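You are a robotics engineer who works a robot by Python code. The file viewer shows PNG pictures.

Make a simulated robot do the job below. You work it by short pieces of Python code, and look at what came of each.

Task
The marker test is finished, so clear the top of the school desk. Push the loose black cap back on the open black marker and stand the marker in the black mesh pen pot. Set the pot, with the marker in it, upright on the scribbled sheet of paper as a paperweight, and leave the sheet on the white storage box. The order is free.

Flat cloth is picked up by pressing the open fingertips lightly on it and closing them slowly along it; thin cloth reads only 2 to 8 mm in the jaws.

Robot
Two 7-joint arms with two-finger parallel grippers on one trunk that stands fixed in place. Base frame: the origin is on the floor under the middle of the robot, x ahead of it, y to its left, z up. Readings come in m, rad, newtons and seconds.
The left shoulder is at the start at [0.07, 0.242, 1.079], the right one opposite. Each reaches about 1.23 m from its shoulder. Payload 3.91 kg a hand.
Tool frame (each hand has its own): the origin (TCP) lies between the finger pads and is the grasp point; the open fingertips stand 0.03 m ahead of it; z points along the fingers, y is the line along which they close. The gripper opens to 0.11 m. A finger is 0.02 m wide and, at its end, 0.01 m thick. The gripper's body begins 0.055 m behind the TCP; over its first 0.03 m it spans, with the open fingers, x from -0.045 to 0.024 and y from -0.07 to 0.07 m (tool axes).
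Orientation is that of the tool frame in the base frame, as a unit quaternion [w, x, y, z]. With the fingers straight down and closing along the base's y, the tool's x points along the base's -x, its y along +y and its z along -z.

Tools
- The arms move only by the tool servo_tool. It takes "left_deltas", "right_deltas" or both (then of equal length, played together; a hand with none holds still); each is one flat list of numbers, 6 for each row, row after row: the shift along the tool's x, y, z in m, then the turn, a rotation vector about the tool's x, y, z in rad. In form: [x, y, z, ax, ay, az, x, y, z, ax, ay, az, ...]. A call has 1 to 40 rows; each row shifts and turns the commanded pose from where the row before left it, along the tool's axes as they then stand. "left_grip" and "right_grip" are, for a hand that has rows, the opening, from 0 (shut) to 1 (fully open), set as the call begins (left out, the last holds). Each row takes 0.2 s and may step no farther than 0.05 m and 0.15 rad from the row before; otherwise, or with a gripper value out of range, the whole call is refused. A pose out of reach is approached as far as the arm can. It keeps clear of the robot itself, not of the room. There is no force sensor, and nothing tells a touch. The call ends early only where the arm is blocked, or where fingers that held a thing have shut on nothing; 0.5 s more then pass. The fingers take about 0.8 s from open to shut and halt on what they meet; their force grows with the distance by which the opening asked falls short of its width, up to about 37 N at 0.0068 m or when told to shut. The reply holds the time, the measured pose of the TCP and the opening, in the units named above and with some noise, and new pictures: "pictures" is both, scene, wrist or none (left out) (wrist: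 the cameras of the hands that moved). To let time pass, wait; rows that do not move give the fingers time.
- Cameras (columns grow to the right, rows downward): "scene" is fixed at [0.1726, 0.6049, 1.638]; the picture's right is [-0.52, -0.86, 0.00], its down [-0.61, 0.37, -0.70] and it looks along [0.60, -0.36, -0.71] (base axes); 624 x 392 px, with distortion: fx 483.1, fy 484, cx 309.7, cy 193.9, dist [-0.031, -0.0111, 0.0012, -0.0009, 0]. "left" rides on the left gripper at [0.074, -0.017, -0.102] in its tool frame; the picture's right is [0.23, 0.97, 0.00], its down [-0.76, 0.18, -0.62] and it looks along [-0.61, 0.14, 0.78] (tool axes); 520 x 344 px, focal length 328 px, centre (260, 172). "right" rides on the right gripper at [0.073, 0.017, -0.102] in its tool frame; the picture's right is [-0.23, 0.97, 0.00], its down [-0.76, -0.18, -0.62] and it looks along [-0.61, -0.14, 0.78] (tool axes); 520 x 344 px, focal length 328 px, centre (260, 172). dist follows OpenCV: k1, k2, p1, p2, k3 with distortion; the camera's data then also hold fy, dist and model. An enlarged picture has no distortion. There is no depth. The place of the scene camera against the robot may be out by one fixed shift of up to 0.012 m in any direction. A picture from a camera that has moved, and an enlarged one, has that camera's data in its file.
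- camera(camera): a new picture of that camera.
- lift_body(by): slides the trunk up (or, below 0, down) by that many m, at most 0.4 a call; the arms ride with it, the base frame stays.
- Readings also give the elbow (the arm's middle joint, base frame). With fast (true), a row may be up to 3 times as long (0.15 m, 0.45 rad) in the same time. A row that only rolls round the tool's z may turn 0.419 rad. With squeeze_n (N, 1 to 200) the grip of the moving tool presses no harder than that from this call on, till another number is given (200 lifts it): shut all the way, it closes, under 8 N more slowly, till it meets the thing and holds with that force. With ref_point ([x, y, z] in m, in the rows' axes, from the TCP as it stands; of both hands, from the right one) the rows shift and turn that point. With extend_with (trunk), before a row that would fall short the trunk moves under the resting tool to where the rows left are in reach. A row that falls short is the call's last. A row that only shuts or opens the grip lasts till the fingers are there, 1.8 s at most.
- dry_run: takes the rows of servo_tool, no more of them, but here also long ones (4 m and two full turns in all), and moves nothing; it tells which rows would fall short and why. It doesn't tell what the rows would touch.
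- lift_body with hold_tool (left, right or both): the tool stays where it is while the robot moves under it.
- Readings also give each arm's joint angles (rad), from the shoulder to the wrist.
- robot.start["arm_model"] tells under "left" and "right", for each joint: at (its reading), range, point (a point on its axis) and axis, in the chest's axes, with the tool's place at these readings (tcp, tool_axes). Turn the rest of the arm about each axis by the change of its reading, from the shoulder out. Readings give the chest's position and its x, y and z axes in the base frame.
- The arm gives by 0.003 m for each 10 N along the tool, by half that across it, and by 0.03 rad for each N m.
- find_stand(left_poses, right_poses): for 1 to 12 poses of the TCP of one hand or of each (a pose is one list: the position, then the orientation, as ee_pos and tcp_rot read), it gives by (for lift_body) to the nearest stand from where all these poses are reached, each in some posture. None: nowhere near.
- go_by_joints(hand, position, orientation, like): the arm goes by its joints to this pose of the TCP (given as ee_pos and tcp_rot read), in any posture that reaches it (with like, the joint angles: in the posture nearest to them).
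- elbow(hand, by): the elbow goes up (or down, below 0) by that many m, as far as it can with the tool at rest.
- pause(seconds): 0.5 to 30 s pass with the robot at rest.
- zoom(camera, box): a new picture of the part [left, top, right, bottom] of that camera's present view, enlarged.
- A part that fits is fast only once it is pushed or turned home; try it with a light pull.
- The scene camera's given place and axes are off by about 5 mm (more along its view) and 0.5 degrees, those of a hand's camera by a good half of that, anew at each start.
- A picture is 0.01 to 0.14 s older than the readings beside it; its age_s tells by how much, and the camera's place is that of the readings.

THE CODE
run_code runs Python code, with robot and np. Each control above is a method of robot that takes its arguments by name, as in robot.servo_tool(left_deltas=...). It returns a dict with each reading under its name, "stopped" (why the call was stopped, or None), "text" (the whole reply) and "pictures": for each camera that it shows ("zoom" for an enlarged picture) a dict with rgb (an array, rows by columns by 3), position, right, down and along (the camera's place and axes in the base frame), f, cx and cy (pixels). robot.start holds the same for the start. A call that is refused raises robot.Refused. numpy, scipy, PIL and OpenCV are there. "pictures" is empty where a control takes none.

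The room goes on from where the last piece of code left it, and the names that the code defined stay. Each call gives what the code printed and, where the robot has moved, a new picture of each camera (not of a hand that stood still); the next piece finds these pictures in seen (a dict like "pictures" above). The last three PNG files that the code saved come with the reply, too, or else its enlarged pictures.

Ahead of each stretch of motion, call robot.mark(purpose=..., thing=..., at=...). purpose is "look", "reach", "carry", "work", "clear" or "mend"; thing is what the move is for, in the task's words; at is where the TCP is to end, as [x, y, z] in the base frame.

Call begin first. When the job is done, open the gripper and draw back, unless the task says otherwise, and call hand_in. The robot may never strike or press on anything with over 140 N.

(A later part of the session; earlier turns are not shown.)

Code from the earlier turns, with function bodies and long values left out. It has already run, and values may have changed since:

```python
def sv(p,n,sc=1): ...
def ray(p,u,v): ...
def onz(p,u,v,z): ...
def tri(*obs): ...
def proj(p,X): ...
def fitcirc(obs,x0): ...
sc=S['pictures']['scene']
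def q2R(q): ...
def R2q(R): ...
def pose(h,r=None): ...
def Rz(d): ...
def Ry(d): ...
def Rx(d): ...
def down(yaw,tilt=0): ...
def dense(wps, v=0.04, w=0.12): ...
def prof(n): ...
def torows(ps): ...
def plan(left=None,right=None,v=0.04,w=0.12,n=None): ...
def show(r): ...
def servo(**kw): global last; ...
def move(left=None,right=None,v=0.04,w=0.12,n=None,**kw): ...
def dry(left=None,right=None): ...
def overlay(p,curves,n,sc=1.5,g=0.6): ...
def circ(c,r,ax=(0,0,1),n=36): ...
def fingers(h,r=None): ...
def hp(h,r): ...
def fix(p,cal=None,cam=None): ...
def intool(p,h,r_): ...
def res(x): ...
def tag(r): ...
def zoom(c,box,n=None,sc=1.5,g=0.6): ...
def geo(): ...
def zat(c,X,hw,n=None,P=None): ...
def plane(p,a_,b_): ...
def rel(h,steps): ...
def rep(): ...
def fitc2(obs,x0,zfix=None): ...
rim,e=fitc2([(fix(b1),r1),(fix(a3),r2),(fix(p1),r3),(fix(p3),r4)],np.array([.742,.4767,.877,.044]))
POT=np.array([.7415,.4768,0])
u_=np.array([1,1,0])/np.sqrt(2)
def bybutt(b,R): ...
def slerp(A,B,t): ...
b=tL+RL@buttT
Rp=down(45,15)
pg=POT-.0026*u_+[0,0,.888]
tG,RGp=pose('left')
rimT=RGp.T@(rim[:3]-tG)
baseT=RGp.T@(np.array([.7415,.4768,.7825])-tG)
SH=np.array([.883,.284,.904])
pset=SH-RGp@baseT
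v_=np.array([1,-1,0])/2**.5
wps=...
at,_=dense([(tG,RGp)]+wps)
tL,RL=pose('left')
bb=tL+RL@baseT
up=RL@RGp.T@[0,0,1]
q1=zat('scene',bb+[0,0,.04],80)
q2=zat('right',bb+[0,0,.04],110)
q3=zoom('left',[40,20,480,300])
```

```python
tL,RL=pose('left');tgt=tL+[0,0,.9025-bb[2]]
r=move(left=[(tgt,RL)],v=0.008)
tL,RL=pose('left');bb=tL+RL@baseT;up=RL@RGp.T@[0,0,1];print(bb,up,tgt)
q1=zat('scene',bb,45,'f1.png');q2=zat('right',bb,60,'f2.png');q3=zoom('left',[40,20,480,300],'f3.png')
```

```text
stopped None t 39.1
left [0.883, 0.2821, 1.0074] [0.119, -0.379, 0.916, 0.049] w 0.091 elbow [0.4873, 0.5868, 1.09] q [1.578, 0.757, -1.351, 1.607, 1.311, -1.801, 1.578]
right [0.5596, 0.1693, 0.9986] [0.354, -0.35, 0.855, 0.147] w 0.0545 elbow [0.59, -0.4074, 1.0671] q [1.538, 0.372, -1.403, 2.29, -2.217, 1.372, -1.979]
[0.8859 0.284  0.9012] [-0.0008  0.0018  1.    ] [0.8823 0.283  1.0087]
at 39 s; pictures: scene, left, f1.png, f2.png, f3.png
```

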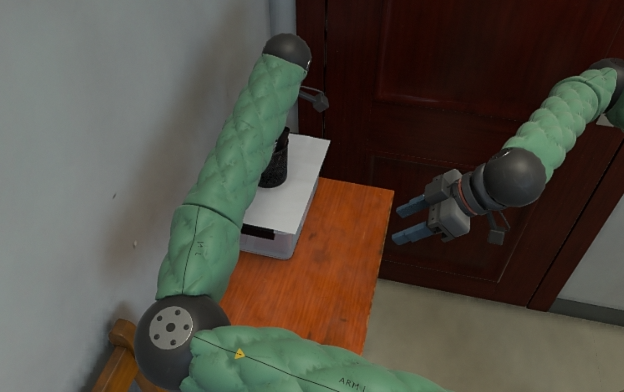

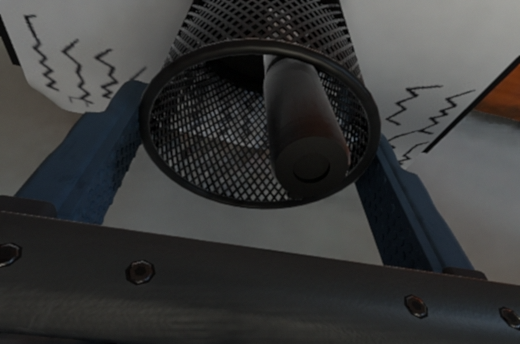

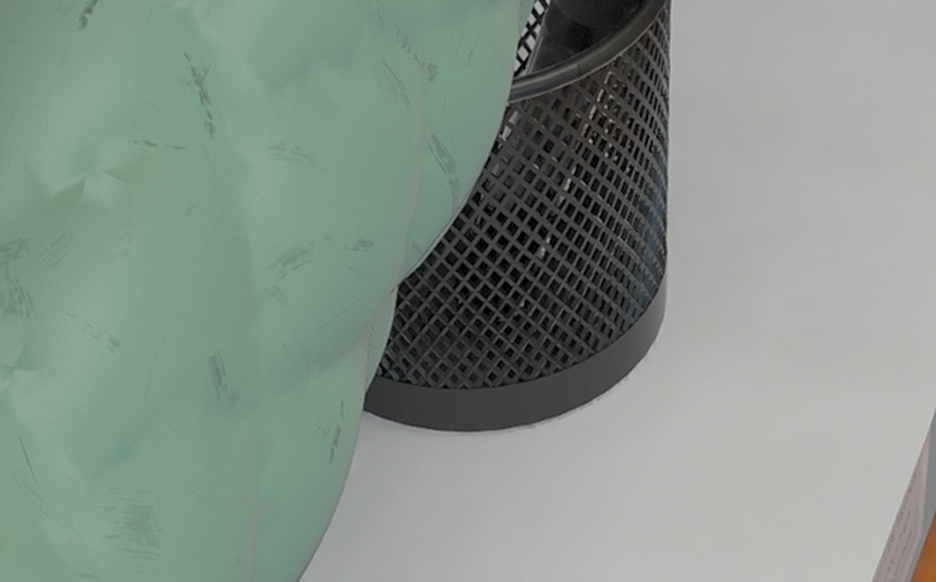

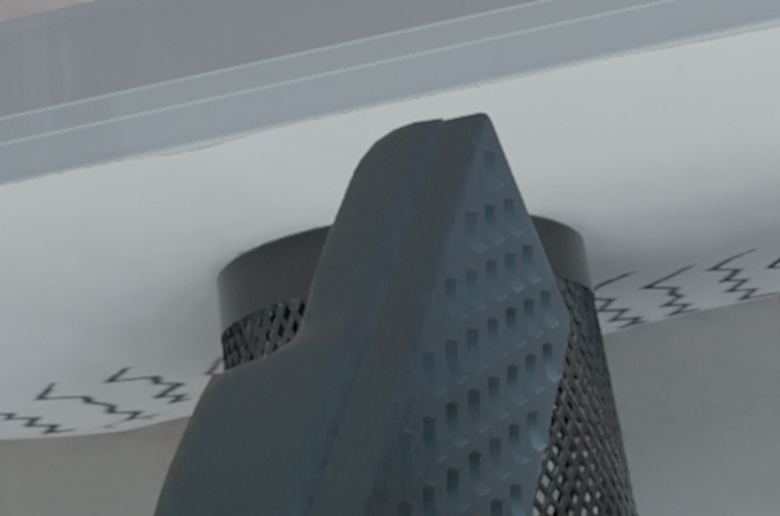

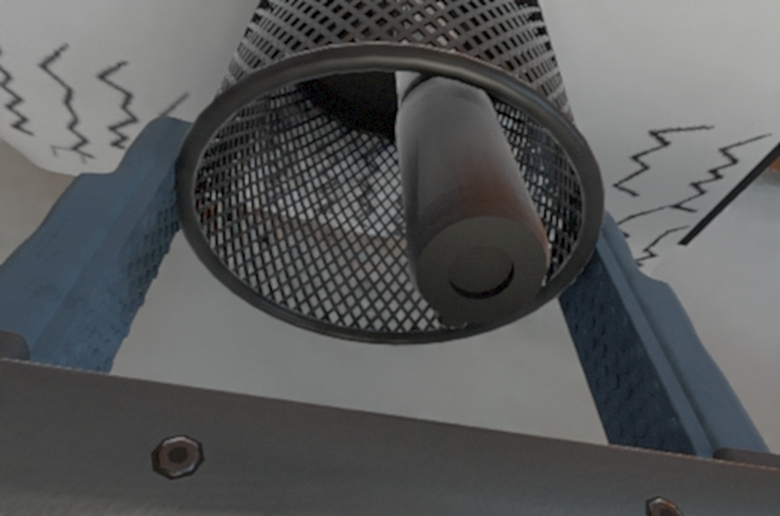

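```python
tL,RL=pose('left');end=np.array([.58,.50,1.06]);Rend=down(10,20)
print(proj(sc,end-.19*Rend[:,2]),proj(sc,[.885,.284,.95]))
wps=[(tL+[0,0,.06]-.004*u_,RL),(np.array([.80,.30,1.10]),slerp(RL,Rend,.15)),(end,Rend)]
at,_=dense([(tL,RL)]+wps)
mtop=np.array([.885,.284,1.04])-.046*u_-.008*v_
for t in np.linspace(0,.6,10):
    p,R=at(t);print(p,[round(float(np.linalg.norm(p+R@[0,s_*.06,.03]-mtop)),3) for s_ in(-1,1)],round((p+R@[0.01,0,.03])[2],3))
dry(left=wps)
```

```text
[238.3862 220.7653] [265.3914 162.541 ]
[0.883  0.2821 1.0074] [0.105, 0.095] 0.976
[0.8824 0.2798 1.0379] [0.09, 0.077] 1.006
[0.8799 0.2793 1.0685] [0.082, 0.07] 1.037
[0.8566 0.2841 1.0865] [0.061, 0.082] 1.055
[0.8284 0.2912 1.0959] [0.039, 0.103] 1.064
[0.7995 0.3002 1.1   ] [0.032, 0.127] 1.068
[0.7714 0.3126 1.0999] [0.047, 0.154] 1.068
[0.7446 0.3273 1.0995] [0.073, 0.182] 1.068
[0.7191 0.3442 1.0985] [0.102, 0.21] 1.067
[0.6949 0.363  1.0966] [0.132, 0.239] 1.065
every row is in reach
at 39 s; pictures: scene
```

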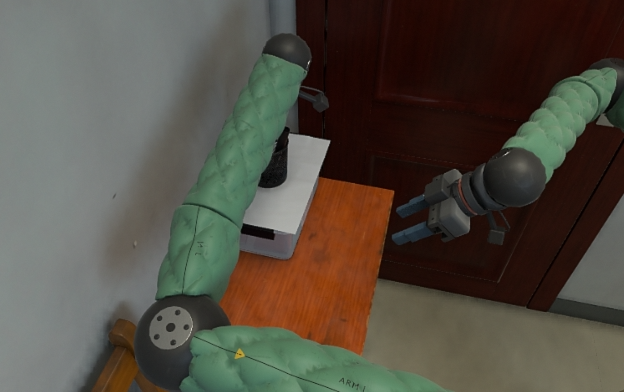

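```python
end=np.array([.58,.50,1.07])
wps=[(tL+[0,0,.07]-.004*u_,RL),(np.array([.81,.30,1.115]),slerp(RL,Rend,.15)),(end,Rend)]
kw=plan(left=wps,v=0.035)
robot.mark(purpose='clear',thing='black mesh pen pot',at=[float(x) for x in end])
r=servo(left_deltas=[0.]*24+kw['left_deltas'],left_grip=1.0)
y1=zoom('scene',[185,100,345,265],'f1.png',g=.8);y2=zoom('scene',[235,118,305,192],'f2.png');y3=zoom('right',[20,10,320,210],'f3.png')
```

```text
stopped None t 43.8
left [0.5789, 0.5, 1.0694] [0.173, -0.089, 0.981, 0.017] w 0.1097 elbow [0.1359, 0.778, 1.098] q [1.724, 1.515, -1.335, 2.227, 1.534, -1.651, 0.878]
right [0.5599, 0.1696, 0.9983] [0.353, -0.351, 0.855, 0.146] w 0.0545 elbow [0.5862, -0.4067, 1.0661] q [1.534, 0.377, -1.403, 2.286, -2.215, 1.365, -1.984]
at 44 s; pictures: scene, left, f1.png, f2.png, f3.png
```

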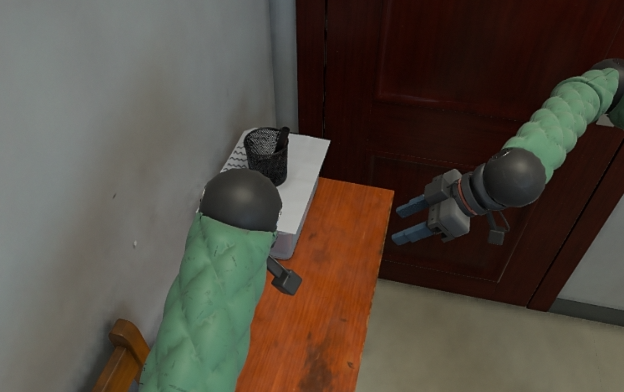

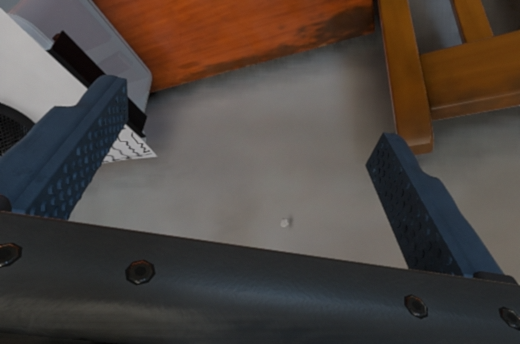

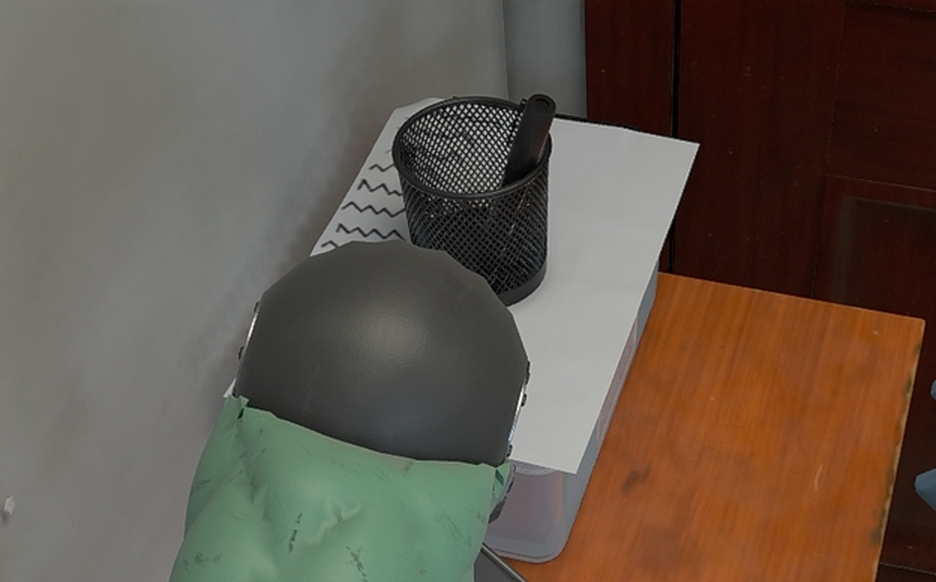

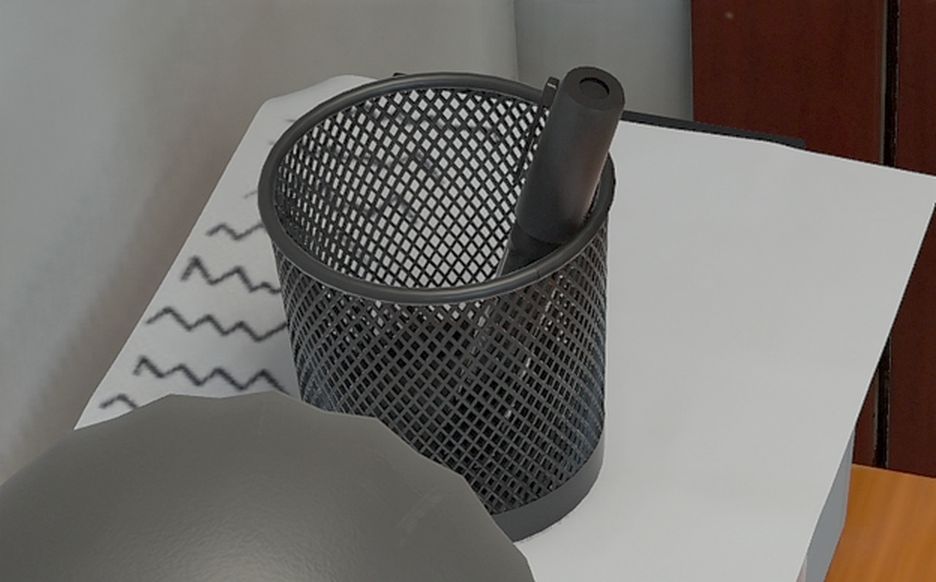

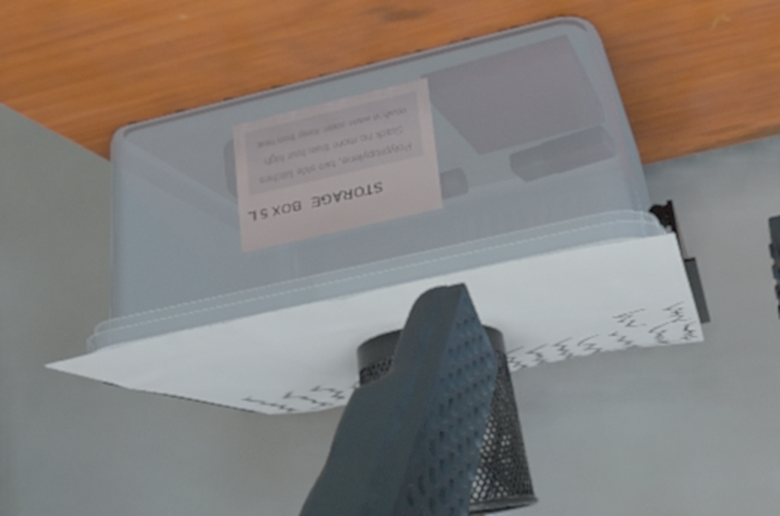

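Request:
hand_in()

```text
Handed in.
```

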